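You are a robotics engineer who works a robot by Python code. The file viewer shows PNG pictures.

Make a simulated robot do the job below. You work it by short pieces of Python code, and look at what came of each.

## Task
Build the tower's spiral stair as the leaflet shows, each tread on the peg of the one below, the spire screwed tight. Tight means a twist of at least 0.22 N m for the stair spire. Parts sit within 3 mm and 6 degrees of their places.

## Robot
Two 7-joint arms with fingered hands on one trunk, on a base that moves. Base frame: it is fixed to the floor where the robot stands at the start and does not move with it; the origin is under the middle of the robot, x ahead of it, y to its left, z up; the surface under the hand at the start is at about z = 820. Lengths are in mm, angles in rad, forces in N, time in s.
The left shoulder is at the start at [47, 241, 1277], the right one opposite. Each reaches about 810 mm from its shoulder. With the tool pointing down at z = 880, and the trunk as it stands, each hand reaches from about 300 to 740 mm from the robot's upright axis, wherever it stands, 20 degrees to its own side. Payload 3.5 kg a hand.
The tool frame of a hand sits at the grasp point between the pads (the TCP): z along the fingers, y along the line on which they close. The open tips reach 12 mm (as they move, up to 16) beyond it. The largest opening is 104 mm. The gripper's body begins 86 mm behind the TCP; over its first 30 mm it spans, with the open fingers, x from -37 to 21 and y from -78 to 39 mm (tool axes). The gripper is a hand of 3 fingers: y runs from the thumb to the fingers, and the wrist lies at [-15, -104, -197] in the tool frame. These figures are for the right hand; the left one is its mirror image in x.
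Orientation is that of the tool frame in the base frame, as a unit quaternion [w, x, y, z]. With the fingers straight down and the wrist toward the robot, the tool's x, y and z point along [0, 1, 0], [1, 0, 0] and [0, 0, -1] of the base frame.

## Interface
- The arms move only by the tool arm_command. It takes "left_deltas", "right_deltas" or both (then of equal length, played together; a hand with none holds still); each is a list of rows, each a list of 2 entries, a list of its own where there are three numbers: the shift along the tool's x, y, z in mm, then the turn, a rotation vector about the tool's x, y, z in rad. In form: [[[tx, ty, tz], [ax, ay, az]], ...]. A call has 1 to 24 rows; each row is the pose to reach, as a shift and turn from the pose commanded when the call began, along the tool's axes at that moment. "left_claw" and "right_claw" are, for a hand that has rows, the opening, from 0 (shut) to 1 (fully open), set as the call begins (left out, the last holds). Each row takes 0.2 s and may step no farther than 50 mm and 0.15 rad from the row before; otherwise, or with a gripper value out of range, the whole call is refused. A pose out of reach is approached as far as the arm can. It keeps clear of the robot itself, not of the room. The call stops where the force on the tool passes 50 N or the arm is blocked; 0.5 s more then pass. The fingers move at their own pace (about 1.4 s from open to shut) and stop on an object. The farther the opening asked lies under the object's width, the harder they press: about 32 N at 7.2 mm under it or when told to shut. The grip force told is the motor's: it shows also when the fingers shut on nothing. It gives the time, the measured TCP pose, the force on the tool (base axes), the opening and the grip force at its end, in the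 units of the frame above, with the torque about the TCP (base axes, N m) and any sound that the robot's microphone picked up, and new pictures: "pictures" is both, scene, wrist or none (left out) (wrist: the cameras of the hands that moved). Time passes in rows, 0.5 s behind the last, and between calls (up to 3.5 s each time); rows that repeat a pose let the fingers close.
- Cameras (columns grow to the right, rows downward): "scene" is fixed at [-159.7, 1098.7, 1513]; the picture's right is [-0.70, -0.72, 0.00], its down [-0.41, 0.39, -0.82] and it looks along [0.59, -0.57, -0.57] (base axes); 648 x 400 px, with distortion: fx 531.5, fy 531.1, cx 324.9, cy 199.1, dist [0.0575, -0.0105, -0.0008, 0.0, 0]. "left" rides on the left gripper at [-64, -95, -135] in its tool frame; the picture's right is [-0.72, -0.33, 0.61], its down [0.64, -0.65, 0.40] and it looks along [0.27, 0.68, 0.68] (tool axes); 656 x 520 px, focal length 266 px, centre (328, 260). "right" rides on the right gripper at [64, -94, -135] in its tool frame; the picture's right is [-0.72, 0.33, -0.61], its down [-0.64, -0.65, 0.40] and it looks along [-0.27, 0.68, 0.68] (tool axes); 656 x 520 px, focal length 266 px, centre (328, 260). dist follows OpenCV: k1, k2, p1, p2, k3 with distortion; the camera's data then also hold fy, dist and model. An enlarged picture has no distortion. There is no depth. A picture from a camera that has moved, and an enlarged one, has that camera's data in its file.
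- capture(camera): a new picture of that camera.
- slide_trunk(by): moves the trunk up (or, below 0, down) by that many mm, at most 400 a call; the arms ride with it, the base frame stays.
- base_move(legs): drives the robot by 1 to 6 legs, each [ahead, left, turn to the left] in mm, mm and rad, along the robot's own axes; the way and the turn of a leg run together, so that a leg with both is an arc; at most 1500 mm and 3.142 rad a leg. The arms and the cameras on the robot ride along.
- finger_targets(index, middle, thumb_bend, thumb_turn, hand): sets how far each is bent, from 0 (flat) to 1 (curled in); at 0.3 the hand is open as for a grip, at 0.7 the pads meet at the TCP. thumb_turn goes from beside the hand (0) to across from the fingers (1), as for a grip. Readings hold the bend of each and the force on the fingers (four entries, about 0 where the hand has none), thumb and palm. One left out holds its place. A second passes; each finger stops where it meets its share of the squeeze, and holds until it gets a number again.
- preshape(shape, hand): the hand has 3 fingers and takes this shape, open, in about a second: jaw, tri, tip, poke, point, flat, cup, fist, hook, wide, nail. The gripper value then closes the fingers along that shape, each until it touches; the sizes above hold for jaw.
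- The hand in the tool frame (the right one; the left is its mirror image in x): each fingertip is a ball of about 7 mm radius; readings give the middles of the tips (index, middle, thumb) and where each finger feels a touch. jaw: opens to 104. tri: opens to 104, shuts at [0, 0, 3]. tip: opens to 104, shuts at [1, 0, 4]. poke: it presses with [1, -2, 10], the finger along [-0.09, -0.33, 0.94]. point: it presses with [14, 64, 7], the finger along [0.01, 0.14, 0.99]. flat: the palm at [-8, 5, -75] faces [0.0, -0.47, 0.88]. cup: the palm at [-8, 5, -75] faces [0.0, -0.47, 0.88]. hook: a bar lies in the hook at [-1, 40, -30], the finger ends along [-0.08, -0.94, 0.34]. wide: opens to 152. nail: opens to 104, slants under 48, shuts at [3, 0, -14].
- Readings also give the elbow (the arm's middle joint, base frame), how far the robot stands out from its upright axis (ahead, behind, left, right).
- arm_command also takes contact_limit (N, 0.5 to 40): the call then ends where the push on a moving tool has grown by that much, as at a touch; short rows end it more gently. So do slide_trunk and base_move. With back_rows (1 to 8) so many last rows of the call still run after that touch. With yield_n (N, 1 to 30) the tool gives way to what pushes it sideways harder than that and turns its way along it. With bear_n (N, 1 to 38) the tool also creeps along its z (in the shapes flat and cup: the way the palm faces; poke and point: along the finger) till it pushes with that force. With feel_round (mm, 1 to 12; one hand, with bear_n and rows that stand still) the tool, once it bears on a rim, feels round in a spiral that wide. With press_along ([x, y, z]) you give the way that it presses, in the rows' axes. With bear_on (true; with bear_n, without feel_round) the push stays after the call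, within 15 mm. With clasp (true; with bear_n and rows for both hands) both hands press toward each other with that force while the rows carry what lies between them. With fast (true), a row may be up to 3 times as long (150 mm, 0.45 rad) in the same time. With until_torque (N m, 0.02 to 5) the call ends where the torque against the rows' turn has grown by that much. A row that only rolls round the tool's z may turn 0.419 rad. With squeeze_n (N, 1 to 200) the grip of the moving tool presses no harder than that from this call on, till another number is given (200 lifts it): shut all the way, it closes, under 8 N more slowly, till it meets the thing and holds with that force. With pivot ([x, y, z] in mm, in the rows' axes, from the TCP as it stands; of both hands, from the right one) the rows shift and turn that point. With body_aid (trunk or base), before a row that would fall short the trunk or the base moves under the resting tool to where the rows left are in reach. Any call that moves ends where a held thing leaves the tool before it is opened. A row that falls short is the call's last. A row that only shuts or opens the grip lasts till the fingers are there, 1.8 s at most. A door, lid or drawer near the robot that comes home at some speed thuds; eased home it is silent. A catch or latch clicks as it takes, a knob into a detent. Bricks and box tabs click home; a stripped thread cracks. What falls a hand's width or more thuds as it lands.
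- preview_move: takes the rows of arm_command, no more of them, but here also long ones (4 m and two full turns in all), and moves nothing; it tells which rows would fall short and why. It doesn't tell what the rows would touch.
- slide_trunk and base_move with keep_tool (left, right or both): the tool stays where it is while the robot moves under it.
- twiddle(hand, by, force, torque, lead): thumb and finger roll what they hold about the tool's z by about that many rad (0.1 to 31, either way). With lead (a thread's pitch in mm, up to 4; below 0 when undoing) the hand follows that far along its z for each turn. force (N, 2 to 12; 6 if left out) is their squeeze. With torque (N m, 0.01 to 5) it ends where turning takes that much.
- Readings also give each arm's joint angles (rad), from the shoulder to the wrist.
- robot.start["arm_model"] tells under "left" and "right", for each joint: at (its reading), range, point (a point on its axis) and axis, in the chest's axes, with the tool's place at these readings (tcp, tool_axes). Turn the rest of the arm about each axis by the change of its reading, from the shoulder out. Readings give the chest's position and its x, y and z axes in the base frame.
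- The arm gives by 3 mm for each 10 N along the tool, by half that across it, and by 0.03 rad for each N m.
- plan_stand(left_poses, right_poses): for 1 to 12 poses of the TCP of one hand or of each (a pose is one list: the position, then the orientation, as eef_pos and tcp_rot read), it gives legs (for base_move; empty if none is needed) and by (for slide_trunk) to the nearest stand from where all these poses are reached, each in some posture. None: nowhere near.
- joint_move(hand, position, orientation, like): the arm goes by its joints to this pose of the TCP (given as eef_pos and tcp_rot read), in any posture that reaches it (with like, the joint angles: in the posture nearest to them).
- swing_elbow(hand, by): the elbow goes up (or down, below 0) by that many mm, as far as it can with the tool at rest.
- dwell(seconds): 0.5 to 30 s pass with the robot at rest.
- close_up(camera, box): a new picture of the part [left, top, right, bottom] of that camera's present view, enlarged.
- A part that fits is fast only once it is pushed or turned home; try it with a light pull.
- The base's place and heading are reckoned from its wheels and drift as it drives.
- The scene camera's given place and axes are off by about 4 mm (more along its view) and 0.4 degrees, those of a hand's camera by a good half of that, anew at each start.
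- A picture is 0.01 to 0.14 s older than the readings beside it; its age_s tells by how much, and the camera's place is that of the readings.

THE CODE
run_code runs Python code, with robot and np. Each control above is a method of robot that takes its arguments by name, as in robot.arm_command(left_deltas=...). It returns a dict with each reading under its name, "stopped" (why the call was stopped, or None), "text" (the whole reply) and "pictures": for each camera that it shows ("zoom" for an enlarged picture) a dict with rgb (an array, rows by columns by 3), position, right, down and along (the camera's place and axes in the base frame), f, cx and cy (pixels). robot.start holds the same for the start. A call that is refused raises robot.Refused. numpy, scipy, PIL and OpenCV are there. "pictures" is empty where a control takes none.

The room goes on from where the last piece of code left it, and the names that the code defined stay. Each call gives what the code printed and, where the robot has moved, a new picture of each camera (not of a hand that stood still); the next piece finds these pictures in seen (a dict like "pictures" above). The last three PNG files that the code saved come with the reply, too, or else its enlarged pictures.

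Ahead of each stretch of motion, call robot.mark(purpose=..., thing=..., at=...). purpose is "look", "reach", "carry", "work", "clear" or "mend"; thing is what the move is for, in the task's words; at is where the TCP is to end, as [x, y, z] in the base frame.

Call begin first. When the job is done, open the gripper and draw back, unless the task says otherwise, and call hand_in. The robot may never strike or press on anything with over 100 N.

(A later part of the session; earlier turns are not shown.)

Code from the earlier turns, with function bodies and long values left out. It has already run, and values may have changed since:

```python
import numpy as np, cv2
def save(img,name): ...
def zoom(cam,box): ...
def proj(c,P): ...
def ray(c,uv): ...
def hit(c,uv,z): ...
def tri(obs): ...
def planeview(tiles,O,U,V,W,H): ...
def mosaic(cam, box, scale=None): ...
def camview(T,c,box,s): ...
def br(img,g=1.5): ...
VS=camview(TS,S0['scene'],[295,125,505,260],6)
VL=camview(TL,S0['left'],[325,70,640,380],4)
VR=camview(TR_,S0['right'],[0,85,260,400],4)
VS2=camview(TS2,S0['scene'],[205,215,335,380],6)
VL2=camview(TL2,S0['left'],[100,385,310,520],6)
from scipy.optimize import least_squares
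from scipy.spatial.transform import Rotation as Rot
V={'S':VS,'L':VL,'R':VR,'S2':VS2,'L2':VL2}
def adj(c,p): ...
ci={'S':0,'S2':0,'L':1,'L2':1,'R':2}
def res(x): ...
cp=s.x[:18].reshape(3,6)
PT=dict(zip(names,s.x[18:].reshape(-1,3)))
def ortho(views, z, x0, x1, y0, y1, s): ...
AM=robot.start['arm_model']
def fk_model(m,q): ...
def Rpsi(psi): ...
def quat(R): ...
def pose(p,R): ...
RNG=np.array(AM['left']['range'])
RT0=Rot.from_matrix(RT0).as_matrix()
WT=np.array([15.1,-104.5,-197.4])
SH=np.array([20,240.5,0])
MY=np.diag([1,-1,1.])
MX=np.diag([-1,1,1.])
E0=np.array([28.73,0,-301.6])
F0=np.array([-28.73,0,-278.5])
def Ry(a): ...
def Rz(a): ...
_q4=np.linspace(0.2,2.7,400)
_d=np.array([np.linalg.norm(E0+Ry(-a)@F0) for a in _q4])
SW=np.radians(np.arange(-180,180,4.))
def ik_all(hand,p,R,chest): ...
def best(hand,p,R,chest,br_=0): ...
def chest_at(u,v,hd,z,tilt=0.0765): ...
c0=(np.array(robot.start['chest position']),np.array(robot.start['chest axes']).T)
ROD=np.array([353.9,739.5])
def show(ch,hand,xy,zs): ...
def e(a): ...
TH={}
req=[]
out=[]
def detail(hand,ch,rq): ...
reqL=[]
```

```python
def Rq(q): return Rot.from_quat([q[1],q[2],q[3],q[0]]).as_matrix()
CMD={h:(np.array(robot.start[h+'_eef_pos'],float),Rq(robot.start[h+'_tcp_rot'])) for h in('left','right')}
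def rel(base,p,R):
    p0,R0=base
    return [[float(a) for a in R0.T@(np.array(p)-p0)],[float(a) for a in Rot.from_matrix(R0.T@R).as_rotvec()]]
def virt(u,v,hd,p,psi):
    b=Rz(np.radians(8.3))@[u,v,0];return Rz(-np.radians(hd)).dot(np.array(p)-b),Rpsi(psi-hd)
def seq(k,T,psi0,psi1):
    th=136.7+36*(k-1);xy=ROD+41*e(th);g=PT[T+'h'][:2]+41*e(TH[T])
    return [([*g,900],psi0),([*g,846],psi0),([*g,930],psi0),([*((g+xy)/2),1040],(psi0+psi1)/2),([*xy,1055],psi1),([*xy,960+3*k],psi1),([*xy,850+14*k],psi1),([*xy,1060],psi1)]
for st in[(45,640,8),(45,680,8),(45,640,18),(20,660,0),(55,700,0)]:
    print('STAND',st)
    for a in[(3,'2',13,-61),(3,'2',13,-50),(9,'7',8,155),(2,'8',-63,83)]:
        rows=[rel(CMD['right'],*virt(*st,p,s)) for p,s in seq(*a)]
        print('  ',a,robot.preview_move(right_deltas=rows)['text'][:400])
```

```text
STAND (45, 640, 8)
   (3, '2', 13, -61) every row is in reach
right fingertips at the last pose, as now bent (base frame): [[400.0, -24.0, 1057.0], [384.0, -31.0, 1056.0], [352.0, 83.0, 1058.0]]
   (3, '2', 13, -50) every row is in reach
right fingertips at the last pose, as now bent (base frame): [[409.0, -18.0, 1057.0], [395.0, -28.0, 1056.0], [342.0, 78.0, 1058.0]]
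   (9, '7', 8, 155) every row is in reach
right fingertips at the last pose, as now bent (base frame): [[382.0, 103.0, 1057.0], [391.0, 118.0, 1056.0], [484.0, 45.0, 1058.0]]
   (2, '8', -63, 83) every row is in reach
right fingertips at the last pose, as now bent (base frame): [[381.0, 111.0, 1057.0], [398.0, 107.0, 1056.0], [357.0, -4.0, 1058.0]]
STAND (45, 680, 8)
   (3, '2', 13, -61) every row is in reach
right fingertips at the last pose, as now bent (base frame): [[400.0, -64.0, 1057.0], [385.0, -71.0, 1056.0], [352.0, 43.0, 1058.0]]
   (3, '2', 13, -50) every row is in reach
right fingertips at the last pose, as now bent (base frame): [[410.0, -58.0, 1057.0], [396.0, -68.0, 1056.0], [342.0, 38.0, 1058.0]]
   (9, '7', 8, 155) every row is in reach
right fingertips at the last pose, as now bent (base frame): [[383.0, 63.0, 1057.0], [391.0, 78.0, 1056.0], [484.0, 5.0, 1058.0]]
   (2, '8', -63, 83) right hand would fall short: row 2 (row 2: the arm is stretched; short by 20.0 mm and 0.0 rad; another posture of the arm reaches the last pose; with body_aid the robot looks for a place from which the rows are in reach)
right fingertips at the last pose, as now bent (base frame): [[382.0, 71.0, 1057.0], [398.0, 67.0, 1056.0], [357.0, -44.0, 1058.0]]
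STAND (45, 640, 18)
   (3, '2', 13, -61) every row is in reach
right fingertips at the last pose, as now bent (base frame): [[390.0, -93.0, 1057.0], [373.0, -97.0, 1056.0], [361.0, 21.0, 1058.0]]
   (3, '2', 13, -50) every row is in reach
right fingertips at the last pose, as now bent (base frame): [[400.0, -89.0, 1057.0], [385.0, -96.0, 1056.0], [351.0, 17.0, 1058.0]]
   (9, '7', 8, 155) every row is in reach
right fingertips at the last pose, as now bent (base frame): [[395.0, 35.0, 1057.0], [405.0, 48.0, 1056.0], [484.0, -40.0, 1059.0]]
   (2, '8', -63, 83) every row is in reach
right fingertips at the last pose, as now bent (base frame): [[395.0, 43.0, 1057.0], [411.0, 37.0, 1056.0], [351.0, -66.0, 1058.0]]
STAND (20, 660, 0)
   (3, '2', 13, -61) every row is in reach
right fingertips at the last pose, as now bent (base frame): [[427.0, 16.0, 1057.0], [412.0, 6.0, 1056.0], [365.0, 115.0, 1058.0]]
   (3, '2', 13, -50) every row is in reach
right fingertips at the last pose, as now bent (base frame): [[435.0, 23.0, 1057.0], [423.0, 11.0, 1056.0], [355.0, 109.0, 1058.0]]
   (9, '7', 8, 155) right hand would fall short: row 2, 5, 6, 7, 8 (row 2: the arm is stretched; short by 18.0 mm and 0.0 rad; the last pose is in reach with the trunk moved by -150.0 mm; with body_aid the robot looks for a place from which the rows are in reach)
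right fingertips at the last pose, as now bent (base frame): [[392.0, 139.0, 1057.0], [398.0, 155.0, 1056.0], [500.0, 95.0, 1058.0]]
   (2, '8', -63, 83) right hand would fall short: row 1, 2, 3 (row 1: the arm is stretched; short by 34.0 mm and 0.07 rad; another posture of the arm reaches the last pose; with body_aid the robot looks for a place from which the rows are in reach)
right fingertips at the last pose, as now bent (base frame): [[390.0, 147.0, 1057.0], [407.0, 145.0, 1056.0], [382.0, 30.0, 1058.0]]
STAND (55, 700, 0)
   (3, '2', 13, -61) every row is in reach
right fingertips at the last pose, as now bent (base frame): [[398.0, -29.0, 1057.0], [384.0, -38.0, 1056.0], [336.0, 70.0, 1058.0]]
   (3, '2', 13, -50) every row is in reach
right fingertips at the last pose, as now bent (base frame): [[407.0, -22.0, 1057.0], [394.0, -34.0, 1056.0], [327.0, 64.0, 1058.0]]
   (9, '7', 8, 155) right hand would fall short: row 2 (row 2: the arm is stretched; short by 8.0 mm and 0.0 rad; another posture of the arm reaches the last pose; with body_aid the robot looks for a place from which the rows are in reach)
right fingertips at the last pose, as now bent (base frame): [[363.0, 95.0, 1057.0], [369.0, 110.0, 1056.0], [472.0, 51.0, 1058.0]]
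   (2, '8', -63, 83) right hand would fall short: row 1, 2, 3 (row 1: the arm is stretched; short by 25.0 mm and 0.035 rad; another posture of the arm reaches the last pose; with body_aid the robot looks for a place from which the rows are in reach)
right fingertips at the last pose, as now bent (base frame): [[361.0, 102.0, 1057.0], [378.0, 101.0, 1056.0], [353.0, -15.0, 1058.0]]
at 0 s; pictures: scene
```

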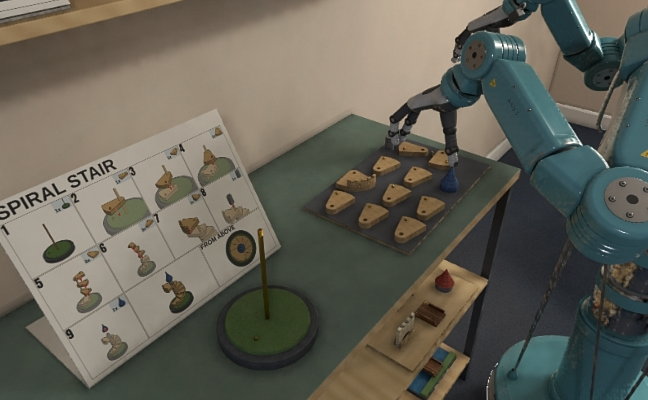

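```python
from scipy.ndimage import map_coordinates, gaussian_filter
GEO=dict(R=62.,ha=27.,rb=13.3,rh=4.5,t=14.)
def outline(g,ha=None):
    R,rb,rh=g['R'],g['rb'],g['rh'];ha=np.radians(ha or g['ha'])
    al=ha-np.arcsin(rb/R);P=[];N=[];K=[]
    for a in np.linspace(-ha*0.93,ha*0.93,24): n=np.array([np.cos(a),np.sin(a)]);P.append(R*n);N.append(n);K.append(0)
    for s in(1,-1):
        n=np.array([-np.sin(al),s*np.cos(al)]);c=R*np.array([np.cos(ha),s*np.sin(ha)])
        for t in np.linspace(0.02,0.96,26): P.append(rb*n*(1-t)+c*t);N.append(n);K.append(1)
    for a in np.linspace(np.pi/2+al,1.5*np.pi-al,16): n=np.array([np.cos(a),np.sin(a)]);P.append(rb*n);N.append(n);K.append(2)
    for a in np.arange(24)*np.pi/12: n=np.array([np.cos(a),np.sin(a)]);P.append(rh*n);N.append(-n);K.append(3)
    P=np.array(P);N=np.array(N);return np.c_[P,np.zeros(len(P))],np.c_[N,np.zeros(len(N))],np.array(K)
def prep(c):
    if '_g' not in c:
        im=c['rgb'].astype(np.float32);c['_c']=gaussian_filter(im,(0.8,0.8,0));c['_g']=c['_c'][...,0]*0.7+c['_c'][...,1]*0.3
    return c
def samp(im,uv): return map_coordinates(im,[uv[...,1]-0.5,uv[...,0]-0.5],order=1,mode='nearest')
def edges(c,X,Nw,k,tan=True,thr=2.0):
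    prep(c);uv=proj(c,X);T=np.cross(Nw,c.get('_up',[0,0,1.]));t=proj(c,X+0.1*T)-uv;t/=np.linalg.norm(t,axis=1)[:,None]
    n=np.c_[t[:,1],-t[:,0]];n*=np.sign(((proj(c,X+0.1*Nw)-uv)*n).sum(1))[:,None]
    s=np.arange(-k,k+.01,0.25);pr=0
    for o in(-1.5,0,1.5): pr=pr+samp(c['_g'],uv[:,None]+s[None,:,None]*n[:,None]+o*t[:,None])/3
    g=-np.gradient(pr,s,axis=1);g=gaussian_filter(g,(0,2));gw=g*np.exp(-0.5*(s/(k*0.9))**2);i=gw.argmax(1)
    tgt=uv+s[i][:,None]*n;h,w=c['_g'].shape
    ok=(g[np.arange(len(i)),i]>thr)&(i>1)&(i<len(s)-2)&(tgt[:,0]>4)&(tgt[:,0]<w-4)&(tgt[:,1]>4)&(tgt[:,1]<h-4)
    if tan:
        q=tgt-3.5*n;r,gg,b=[samp(c['_c'][...,j],q) for j in range(3)];ok&=(r>1.3*b)&(r>1.08*gg)&(r>55)
    return tgt,n,ok
def overlay(c,X,ok=None,g=1.4,img=None,s=1.5):
    if img is None: img=cv2.resize(br(c['rgb'],g),None,fx=s,fy=s,interpolation=cv2.INTER_CUBIC)
    for j,p in enumerate(proj(c,X)):
        if np.all(np.abs(p)<5000): cv2.circle(img,(int((p[0]*s-.5)*16),int((p[1]*s-.5)*16)),20,(0,255,0) if ok is None or ok[j] else (255,0,0),-1,cv2.LINE_AA,4)
    return img
# shape fit on the start views
ids='123456789';ks=['L','S','R']
x=np.r_[62,27,13.3,4.5,843.35,cp.ravel(),np.ravel([[*PT[i+'h'][:2],TH[i]] for i in ids])]
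def model(x,j):
    P,N,K=outline(dict(R=x[0],ha=x[1],rb=x[2],rh=x[3]));a=x[23+3*j:26+3*j];R=Rz(np.radians(a[2]))
    return P@R.T+[a[0],a[1],x[4]],N@R.T
for k in ks: prep(V[k])
for kk in(5,3):
    C={k:adj(V[k],x[5+6*ci[k]:11+6*ci[k]]) for k in ks}
    E={(k,j):edges(C[k],*model(x,j),kk) for k in ks for j in range(9)}
    def f(x):
        C={k:adj(V[k],x[5+6*ci[k]:11+6*ci[k]]) for k in ks};M=[model(x,j)[0] for j in range(9)]
        r=[(((proj(C[k],M[j])-t)*n).sum(1))[ok] for (k,j),(t,n,ok) in E.items()]
        c=x[5:23].reshape(3,6);return np.concatenate(r+[3*c[0,:3]/4,3*c[0,3:]/.006,3*c[1:,:3].ravel()/2,3*c[1:,3:].ravel()/.004])
    s=least_squares(f,x,loss='soft_l1',f_scale=0.5,x_scale='jac');x=s.x;print(x[:5],np.median(np.abs(s.fun)))
print(x[5:23].reshape(3,6));print(x[23:].reshape(9,3));X0=x.copy()
img=None
for j in range(9): img=overlay(C['L'],model(x,j)[0],E['L',j][2],img=img,s=1.2)
save(img,'a.png')
```

```text
[ 61.547  26.875  13.61    4.511 844.481] 0.18832251249452592
[ 61.513  26.873  13.626   4.514 844.552] 0.20521352865611256
[[-0.592  0.055  4.689  0.     0.002  0.009]
 [ 0.559 -0.89   0.181 -0.    -0.    -0.001]
 [-0.207  0.669 -1.405 -0.001  0.001 -0.   ]]
[[348.263 399.524 -79.626]
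 [431.241 417.697 -76.69 ]
 [515.646 433.186 -74.936]
 [364.53  306.175 -75.9  ]
 [448.906 321.61  -78.537]
 [466.444 225.446 -83.975]
 [550.92  240.91  -81.789]
 [533.794  89.929  26.554]
 [489.226  67.299 120.041]]
at 0 s; pictures: a.png
```

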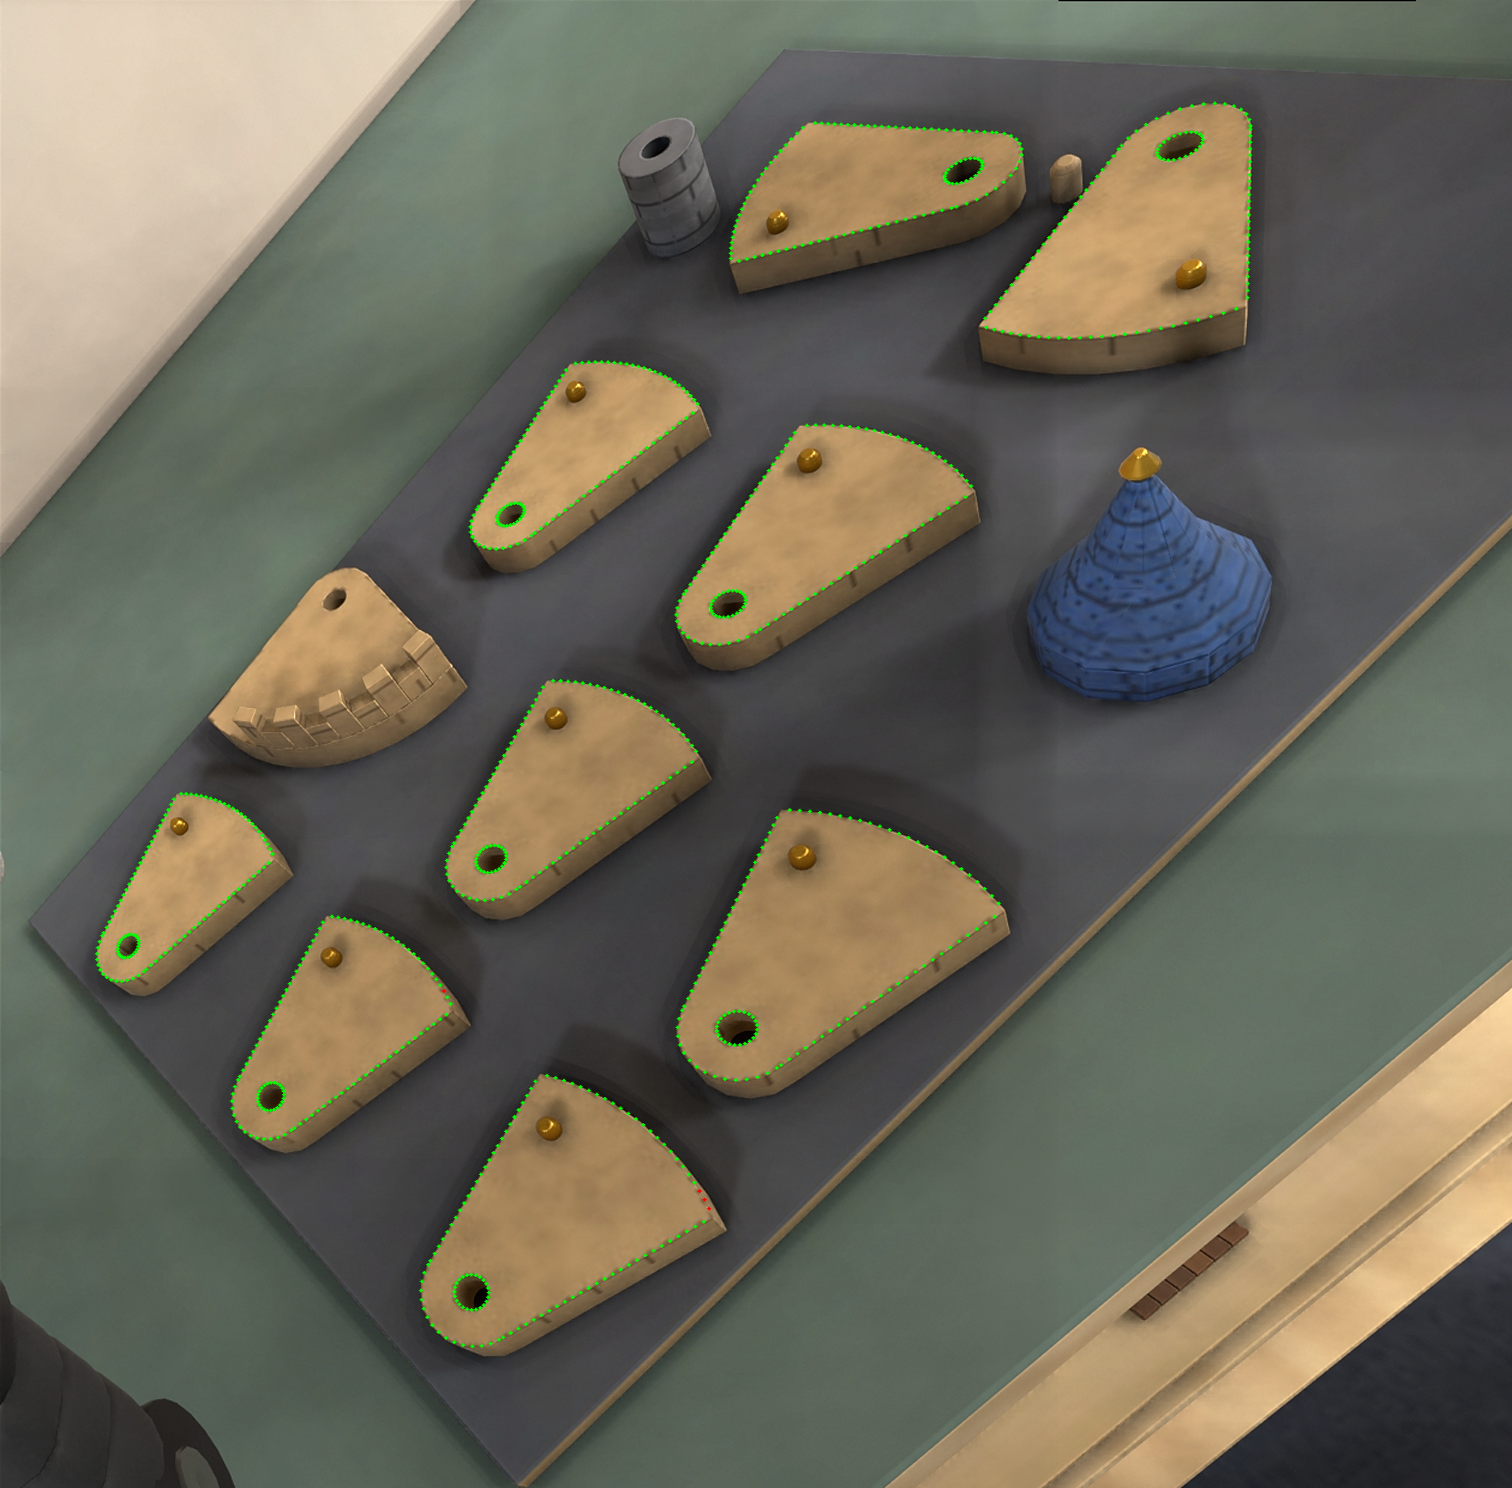

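```python
GEO.update(R=61.6,ha=26.9,rb=13.62,rh=4.5)
MAP={i:X0[23+3*j:26+3*j].copy() for j,i in enumerate(ids)}
from scipy.spatial.transform import Slerp
LAST=dict(robot.start)
def meas(h='right'): return np.array(LAST[h+'_eef_pos'],float),Rq(LAST[h+'_tcp_rot'])
def psi_of(R): return np.degrees(np.arctan2(R[1,1],R[0,1]))
def rep(r,h='right'):
    global LAST;LAST=r;p,R=meas(h)
    print(f"t {r['clock']} stop {r['stopped']} p {p} psi {psi_of(R):.2f} z-axis {R[:,2]} F {r[h+'_wrist_force']} T {r[h+'_ft_torque']} open {r[h+'_opening']} grip {r[h+'_gripper_force']}")
    extra=[l for l in r['text'].split('\n') if not any(l.startswith(k) for k in('left_','right_','clock','trunk','robot x','stands','chest'))]
    if extra: print('   ',extra)
def path(wps,h='right',v=42.,w=0.125,blend=40.,ease=True):
    # rounded polyline through (p,R) waypoints, sampled into rows
    P=[CMD[h][0]]+[np.array(a[0],float) for a in wps];Rs=Rot.from_matrix([CMD[h][1]]+[a[1] for a in wps])
    L=[max(np.linalg.norm(P[i+1]-P[i])/v,(Rs[i].inv()*Rs[i+1]).magnitude()/w,1e-3) for i in range(len(wps))]
    S=np.r_[0,np.cumsum(L)];sl=Slerp(S,Rs);P=np.array(P)
    n=int(np.ceil(S[-1]+(1.2 if ease and S[-1]>1 else 0)));n=max(n,1)
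    sp=np.ones(n)
    if ease and n>2: sp[0]=0.5;sp[-1]=0.35
    if ease and n>4: sp[-2]=0.8
    ss=np.cumsum(sp)/sp.sum()*S[-1];out=[]
    for s in ss:
        b=min(blend/v,s,S[-1]-s);t=np.clip(s+np.linspace(-b,b,9),0,S[-1])
        out.append((np.array([np.interp(t,S,P[:,j]).mean() for j in range(3)]),sl(t).mean().as_matrix()))
    return out
def run(rows,h='right',claw=None,preview=True,**kw):
    for i in range(0,len(rows),24):
        ch=rows[i:i+24];d=[rel(CMD[h],p,R) for p,R in ch]
        if preview:
            t=robot.preview_move(**{h+'_deltas':d})['text']
            if not t.startswith('every row'): print('PREVIEW',t);return None
        a={h+'_deltas':d};a.update(kw)
        if claw is not None and i==0: a[h+'_claw']=float(claw)
        r=robot.arm_command(**a);rep(r,h)
        if r['stopped'] or any(k in kw for k in('bear_n','yield_n')): CMD[h]=meas(h)
        else: CMD[h]=ch[-1]
        if r['stopped']: break
    return r
def go(wps,h='right',claw=None,v=42.,w=0.125,blend=40.,ease=True,**kw): return run(path(wps,h,v,w,blend,ease),h,claw,**kw)
def mark(p,t,at): robot.mark(purpose=p,thing=t,at=[float(a) for a in at])
def zat(cam,P,rad,c=None):
    c=c or robot.capture(camera=cam)['pictures'][cam];H,W=c['rgb'].shape[:2]
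    P=np.array(P,float);pts=proj(c,[P+rad*a*s for a in np.eye(3)[:2] for s in(1,-1)]+[P+rad*.7*np.array([a,b,0]) for a in(1,-1) for b in(1,-1)])
    lo,hi=pts.min(0),pts.max(0);m=(lo+hi)/2;bw=min(W,max(hi[0]-lo[0],(hi[1]-lo[1])*W/H,W/6));bh=bw*H/W
    x=np.clip(m[0]-bw/2,0,W-bw);y=np.clip(m[1]-bh/2,0,H-bh)
    return zoom(cam,[x,y,x+bw,y+bh])
g=MAP['9'][:2]+42*e(MAP['9'][2]);print(g)
mark('reach','first tread',[*g,847])
r=go([([*g,890],Rpsi(MAP['9'][2]-90))],claw=0.65)
print(r['right_fingertips'],r['right_joint angles'],r['chest position'])
z1=zat('right',[*(MAP['9'][:2]+25*e(120)),844],70);z2=zat('scene',[*g,870],60)
def tw(a,z):
    P,N,K=outline(GEO);R=Rz(np.radians(a[2]));return P@R.T+[a[0],a[1],z],N@R.T
save(overlay(z1,tw(MAP['9'],844.5)[0]),'a.png');save(br(z2['rgb']),'b.png')
```

```text
[468.201 103.657]
t 1.7 stop None p [467.3 104.3 890.6] psi 30.25 z-axis [ 0.002 -0.004 -1.   ] F [0.2, -0.4, 0.2] T [0.01, 0.01, -0.02] open 69.0 grip 0.2
    ["right joints allow a turn about the tool's z of: [0.698, -1.396]"]
[[6.5, 40.9, 4.5], [-10.6, 40.9, 3.6], [-0.3, -41.6, 3.4]] [0.778, -0.03, -1.108, 1.419, 0.244, -1.232, 0.634] [27.7, -0.8, 1279.5]
at 2 s; pictures: scene, right, a.png, b.png
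```

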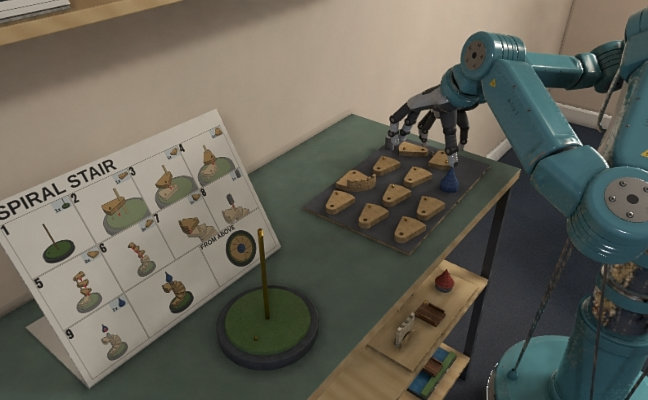

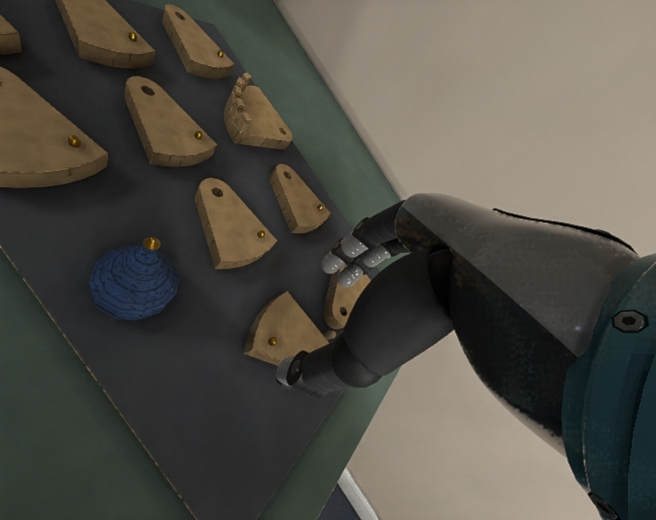

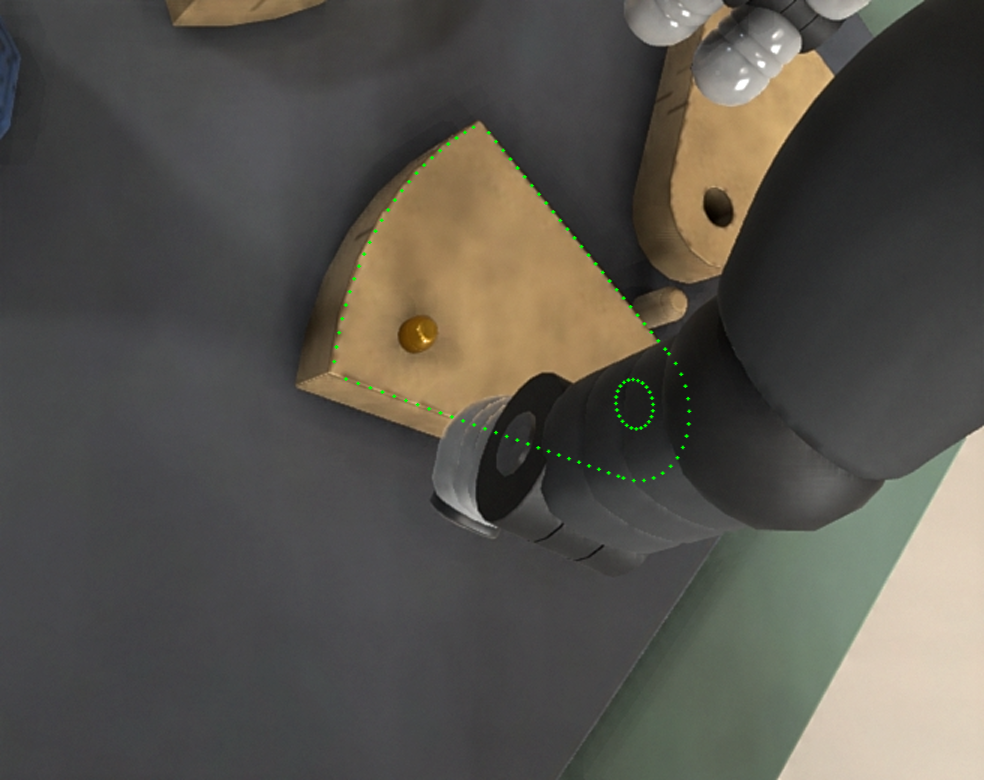

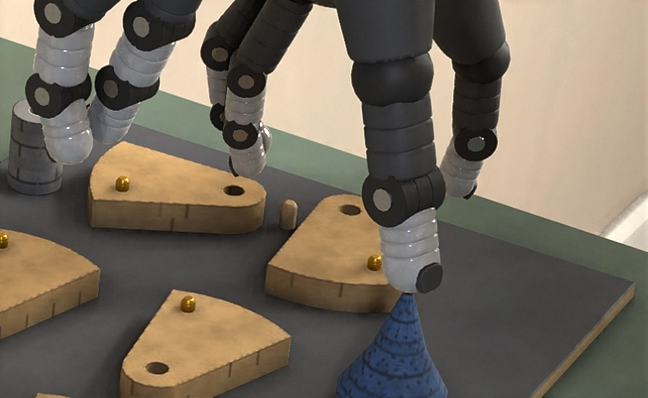

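```python
def cadj(c,d):
    # d: shift and turn in the camera's own axes
    A=np.stack([c['right'],c['down'],c['along']],1);A=Rot.from_matrix(A).as_matrix();B=A@Rot.from_rotvec(d[3:6]).as_matrix()
    o=dict(c);o['position']=c['position']+A@d[:3];o['right'],o['down'],o['along']=B.T;return o
def grab(cam,box,s=3.5):
    c=robot.capture(camera=cam)['pictures'][cam];return prep(camview(mosaic(cam,box),c,box,s))
VR1=grab('right',[0,0,380,400])
VIEWS=[('L',prep(VL)),('S',prep(VS)),('R',prep(VR)),('R',VR1)]
def ba(VIEWS,x,ks=(5,3)):
    co={'S':0,'L':1,'R':2};nv=len(VIEWS)
    def cams(x): return [cadj(v,x[5+6*co[k]:11+6*co[k]]+x[50+6*i:56+6*i]) for i,(k,v) in enumerate(VIEWS)]
    for kk in ks:
        C=cams(x);E={(i,j):edges(C[i],*model(x,j),kk) for i in range(nv) for j in range(9)}
        def f(x):
            C=cams(x);M=[model(x,j)[0] for j in range(9)]
            r=[(((proj(C[k],M[j])-t)*n).sum(1))[ok] for (k,j),(t,n,ok) in E.items()]
            c=x[5:23].reshape(3,6);pv=x[50:].reshape(-1,6)
            return np.concatenate(r+[2*c[0,:3]/4,2*c[0,3:]/.006,2*c[1:,:3].ravel()/2,2*c[1:,3:].ravel()/.004,2*pv[:,:3].ravel()/.5,2*pv[:,3:].ravel()/.0015])
        s=least_squares(f,x,loss='soft_l1',f_scale=1.0,x_scale='jac');x=s.x;print(x[:5],np.median(np.abs(s.fun)))
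    return x,cams(x),E
x=np.r_[X0,np.zeros(24)]
for j,k in enumerate('SLR'):
    A=np.stack([V[k][a] for a in('right','down','along')],1);x[5+6*j:8+6*j]=A.T@X0[5+6*j:8+6*j];x[8+6*j:11+6*j]=A.T@X0[8+6*j:11+6*j]
x,C,E=ba(VIEWS,x,(7,4,3));X1=x
np.set_printoptions(precision=4);print(x[5:23].reshape(3,6));print(x[50:].reshape(-1,6));np.set_printoptions(precision=3);print(x[23:50].reshape(9,3))
img=None
for j in range(9): img=overlay(C[3],model(x,j)[0],E[3,j][2],img=img,s=1.)
save(img,'a.png')
```

```text
[ 61.578  26.817  13.636   4.481 844.131] 0.2375111473970073
[ 61.519  26.852  13.626   4.509 844.438] 0.20872318119825695
[ 61.528  26.866  13.628   4.515 844.431] 0.21791632430849062
[[ 0.5743 -4.087  -2.1862 -0.0012 -0.0056 -0.005 ]
 [ 1.6626 -1.4826 -0.5943  0.0023  0.0007  0.0014]
 [-0.4304  0.6446  0.445  -0.0054  0.0017 -0.0019]]
[[ 0.0548 -0.053  -0.0322  0.0002  0.0001  0.0002]
 [ 0.0086 -0.0282 -0.0231 -0.0001 -0.0002 -0.0002]
 [-0.1143  0.0507 -0.21    0.0005 -0.0006  0.0006]
 [ 0.0836 -0.0159  0.279  -0.002   0.0012 -0.0017]]
[[347.979 397.83  -79.723]
 [431.008 415.913 -76.792]
 [515.476 431.25  -74.989]
 [364.093 304.482 -75.999]
 [448.486 319.779 -78.605]
 [465.912 223.585 -84.09 ]
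 [550.413 238.849 -81.862]
 [533.05   87.902  26.421]
 [488.438  65.373 119.936]]
at 2 s; pictures: a.png
```

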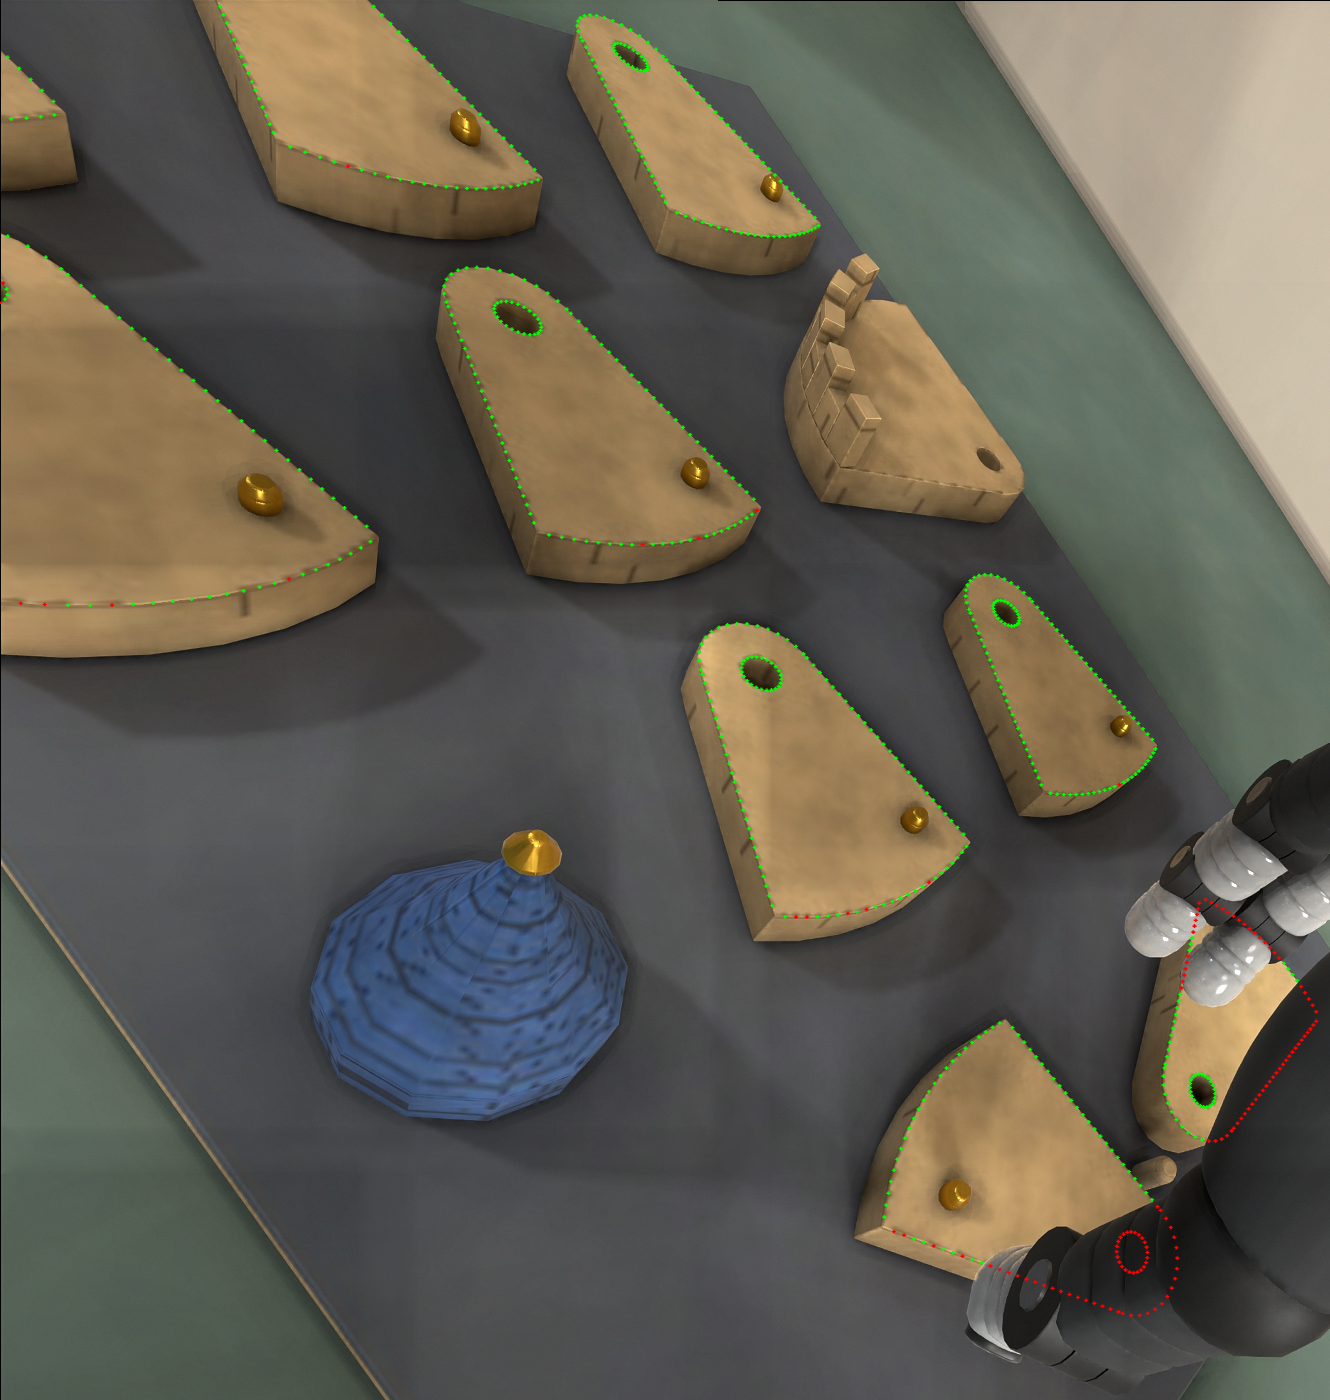

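```python
MAP={i:X1[23+3*j:26+3*j].copy() for j,i in enumerate(ids)};DR=X1[17:23].copy();DS=X1[5:11].copy();ZT=844.4
g=MAP['9'][:2]+42*e(MAP['9'][2]);off=CMD['right'][0]-meas()[0];print(off)
r=go([(np.r_[g,843.0]+off,Rpsi(MAP['9'][2]-90.2))],v=12,contact_limit=3)
print(r['right_fingertips'],r['right_finger forces'])
if not r['stopped']:
    r=run([CMD['right']],claw=0,squeeze_n=15)
    print(r['right_fingertips'],r['right_finger forces'],r['right_bend'])
z1=zat('right',[*(MAP['9'][:2]+25*e(120)),844],55);z2=zat('scene',[*g,850],60)
save(overlay(cadj(z1,DR),tw(MAP['9'],ZT)[0]),'a.png');save(overlay(cadj(z2,DS),tw(MAP['9'],ZT)[0]),'b.png')
```

```text
[ 0.901 -0.643 -0.6  ]
t 4.0 stop None p [468.6 100.9 842.2] psi 29.74 z-axis [ 0.002 -0.001 -1.   ] F [-0.2, -0.9, 0.0] T [-0.02, 0.02, -0.01] open 69.0 grip 0.1
    ["right joints allow a turn about the tool's z of: [0.524, -1.396]"]
[[6.5, 40.9, 4.5], [-10.6, 40.9, 3.6], [-0.3, -41.6, 3.4]] [0.1, 0.0, 0.0, 0.0, 0.0, 0.0]
t 5.8 stop None p [468.7 100.9 842.3] psi 29.74 z-axis [ 0.002 -0.001 -1.   ] F [0.1, 0.9, -0.3] T [-0.02, -0.04, -0.03] open 42.0 grip 14.8
    ["right joints allow a turn about the tool's z of: [0.524, -1.396]"]
[[5.4, 29.3, 4.2], [-10.4, 25.7, 3.4], [-0.8, -29.8, 4.0]] [8.9, 4.5, 0.0, 0.0, 13.3, 0.1] [0.53, 0.56, 0.55, 1.0]
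at 6 s; pictures: scene, right, a.png, b.png
```

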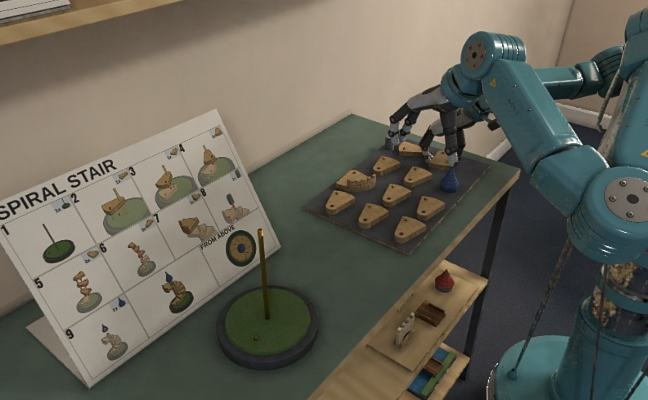

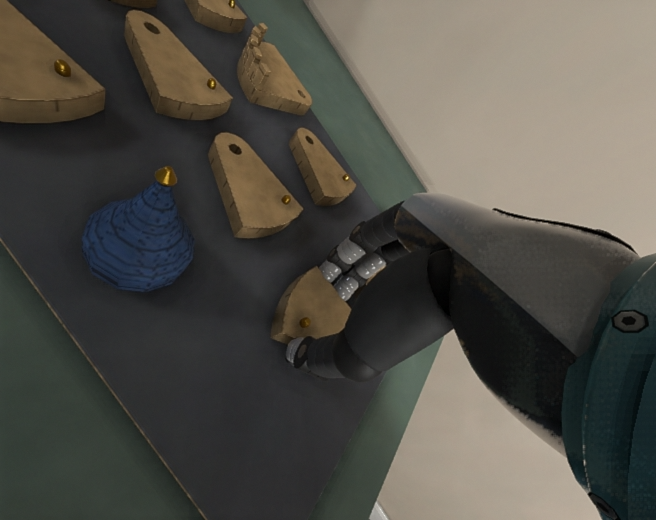

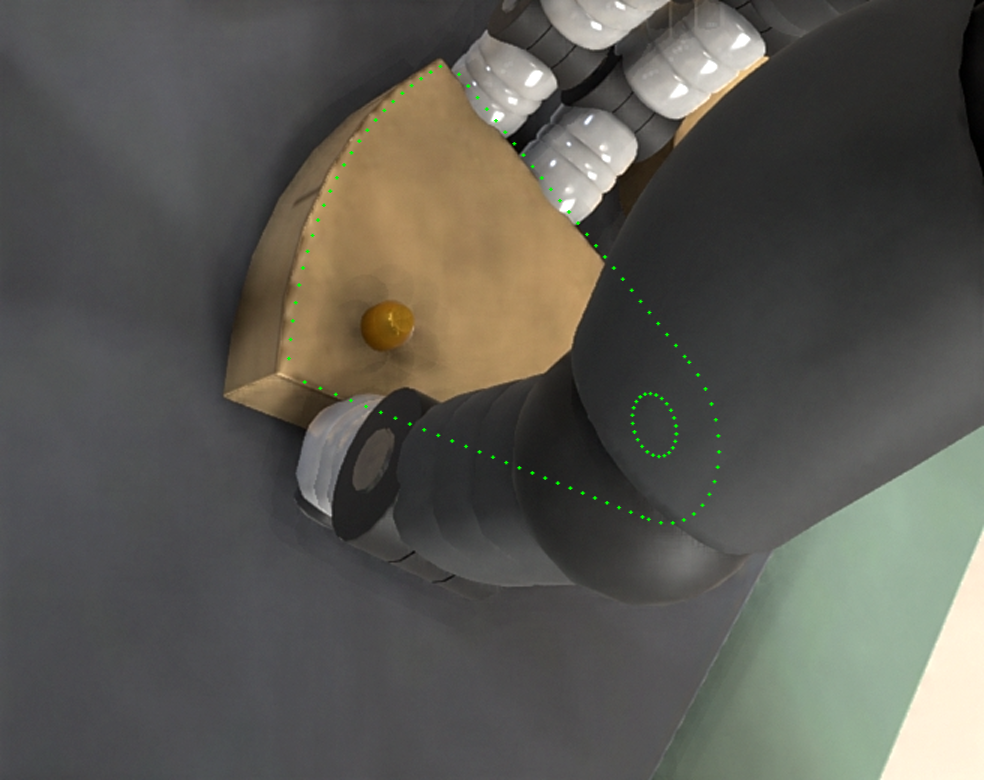

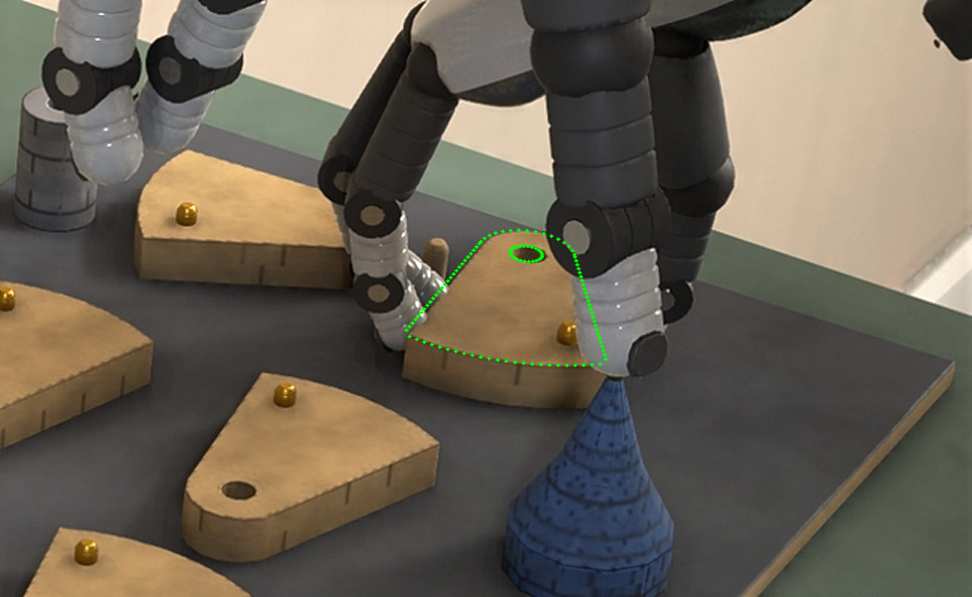

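```python
def fit_held(views,x0,sig=None,ks=(8,5,3),pose=None,ha=None,shape=None):
    # x: hole-top position in the tool frame, and a turn of the tread about its nominal in-hand axes
    p,R=pose or meas();P,N,K=shape or outline(GEO,ha);x=np.array(x0[0],float);A=x0[1]
    sig=np.array(sig or [5,5,1.,.03,.03,.1]);xp=np.r_[x,0,0,0];y=xp.copy()
    def W(y):
        B=R@A@Rot.from_rotvec(y[3:]).as_matrix();return P@B.T+p+R@y[:3],N@B.T
    for k in ks:
        E=[edges(c,*W(y),k) for c in views]
        def f(y):
            X=W(y)[0];return np.concatenate([((proj(c,X)-t)*n).sum(1)[ok] for c,(t,n,ok) in zip(views,E)]+[2*(y-xp)/sig])
        s=least_squares(f,y,loss='soft_l1',f_scale=0.7,x_scale='jac');y=s.x
    B=A@Rot.from_rotvec(y[3:]).as_matrix()
    print('in hand',y[:3],'turn deg',np.degrees(y[3:]),'n',[int(a[2].sum()) for a in E],'med',round(float(np.median(np.abs(s.fun))),2))
    return (y[:3],B),[overlay(c,W(y)[0],a[2]) for c,a in zip(views,E)]
p,R=meas();H0=(R.T@(np.r_[MAP['9'][:2],ZT]-p),R.T@Rz(np.radians(MAP['9'][2])));print(H0[0])
HELD,im=fit_held([cadj(z1,DR),cadj(z2,DS)],H0,sig=[5,5,.3,.01,.01,.1],ks=(14,8,5,3))
mark('carry','first tread',[324,768,1055])
c=CMD['right'][0]
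r=go([(c+[0,0,45],CMD['right'][1]),([390,-85,1075],Rpsi(28))],blend=25)
print(r['right_fingertips'],r['right_finger forces'])
if r and not r['stopped']:
    hd=np.radians(19);x_,y_,h_=r['robot x, y, heading'];d=Rz(-hd)@(Rz(np.radians(8.3))@[42,640,0]-[x_,y_,0])
    r=robot.base_move(legs=[[0,0,float(hd-h_)],[float(d[0]),float(d[1]),0]]);rep(r);print(r['robot x, y, heading'],r['chest position'],r['right_finger forces'])
    CMD['right']=meas();CMD['left']=meas('left')
```

```text
[-40.642  -0.485  -2.03 ]
in hand [-39.241  -1.77   -2.644] turn deg [ 0.381 -0.31   0.095] n [39, 76] med 0.25
t 8.1 stop None p [ 389.9  -85.2 1076.7] psi 28.15 z-axis [ 0.002 -0.004 -1.   ] F [0.3, 0.7, -1.2] T [-0.01, 0.01, 0.03] open 42.5 grip 15.2
    ["right joints allow a turn about the tool's z of: [2.443, -4.014]"]
[[4.5, 29.6, 2.6], [-10.4, 25.7, 3.4], [-0.8, -29.8, 4.0]] [9.2, 4.5, 0.0, 0.0, 13.7, 0.0]
t 12.9 stop None p [ 347.6  671.3 1076.9] psi 47.18 z-axis [-0.    -0.006 -1.   ] F [0.7, -0.6, -0.3] T [-0.03, 0.02, 0.0] open 41.1 grip 15.1
[-49.9, 624.1, 0.331] [-22.6, 632.9, 1278.7] [8.7, 4.5, 0.0, 0.0, 13.0, 0.0]
at 13 s; pictures: scene, right, left
```

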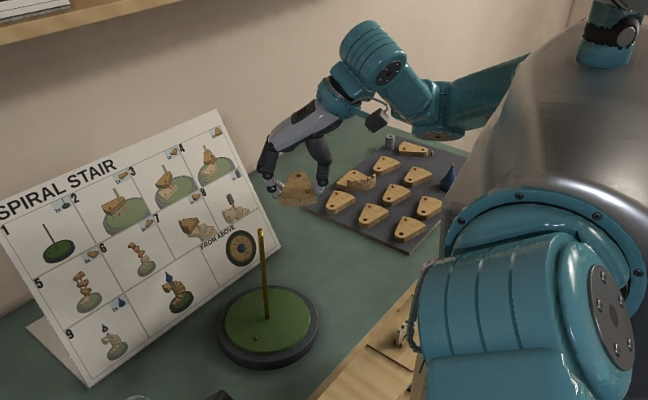

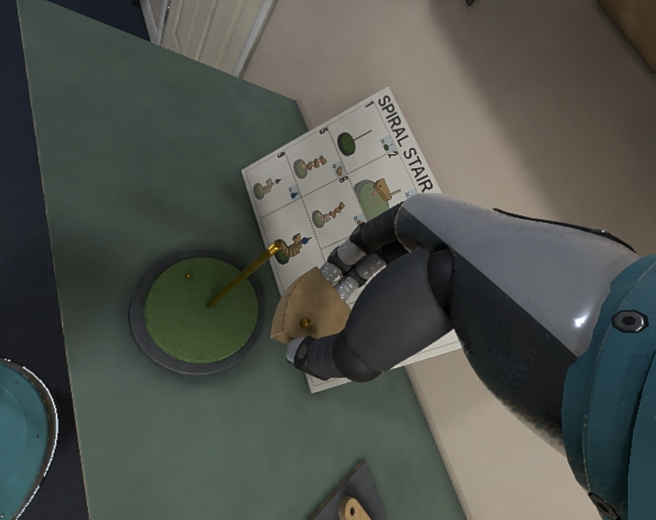

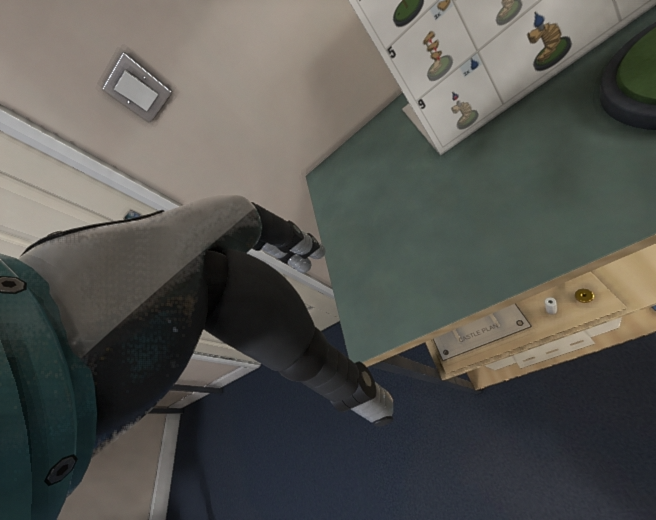

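```python
p,R=meas();ctr=p+R@(HELD[0]+HELD[1]@[25,0,0])
zh=zat('right',ctr,55);zs=zat('scene',ctr,50)
def heldX(H,pose=None,shape=None):
    p,R=pose or meas();P=(shape or outline(GEO))[0];return P@(R@H[1]).T+p+R@H[0]
zb=grab('right',[120,225,300,385],6)
a=overlay(cadj(zh,DR),heldX(HELD));b=overlay(cadj(zs,DS),heldX(HELD))
save(a,'a.png');save(b,'b.png')
s2=cadj(VS2,DS);l2=cadj(VL2,X1[11:17])
RT,_=tri([(s2,(331,87)),(l2,(76,511))]);RB,_=tri([(s2,(375,617)),(l2,(886,418))]);BP,_=tri([(s2,(305,735)),(l2,(784,590))]);print(RT,RB,BP)
save(overlay(cadj(zb,DR),np.array([RT,RB,BP]),s=1.3),'c.png')
```

```text
[ 354.15   738.432 1034.814] [354.53  738.874 847.785] [331.686 780.627 851.508]
at 13 s; pictures: a.png, b.png, c.png
```

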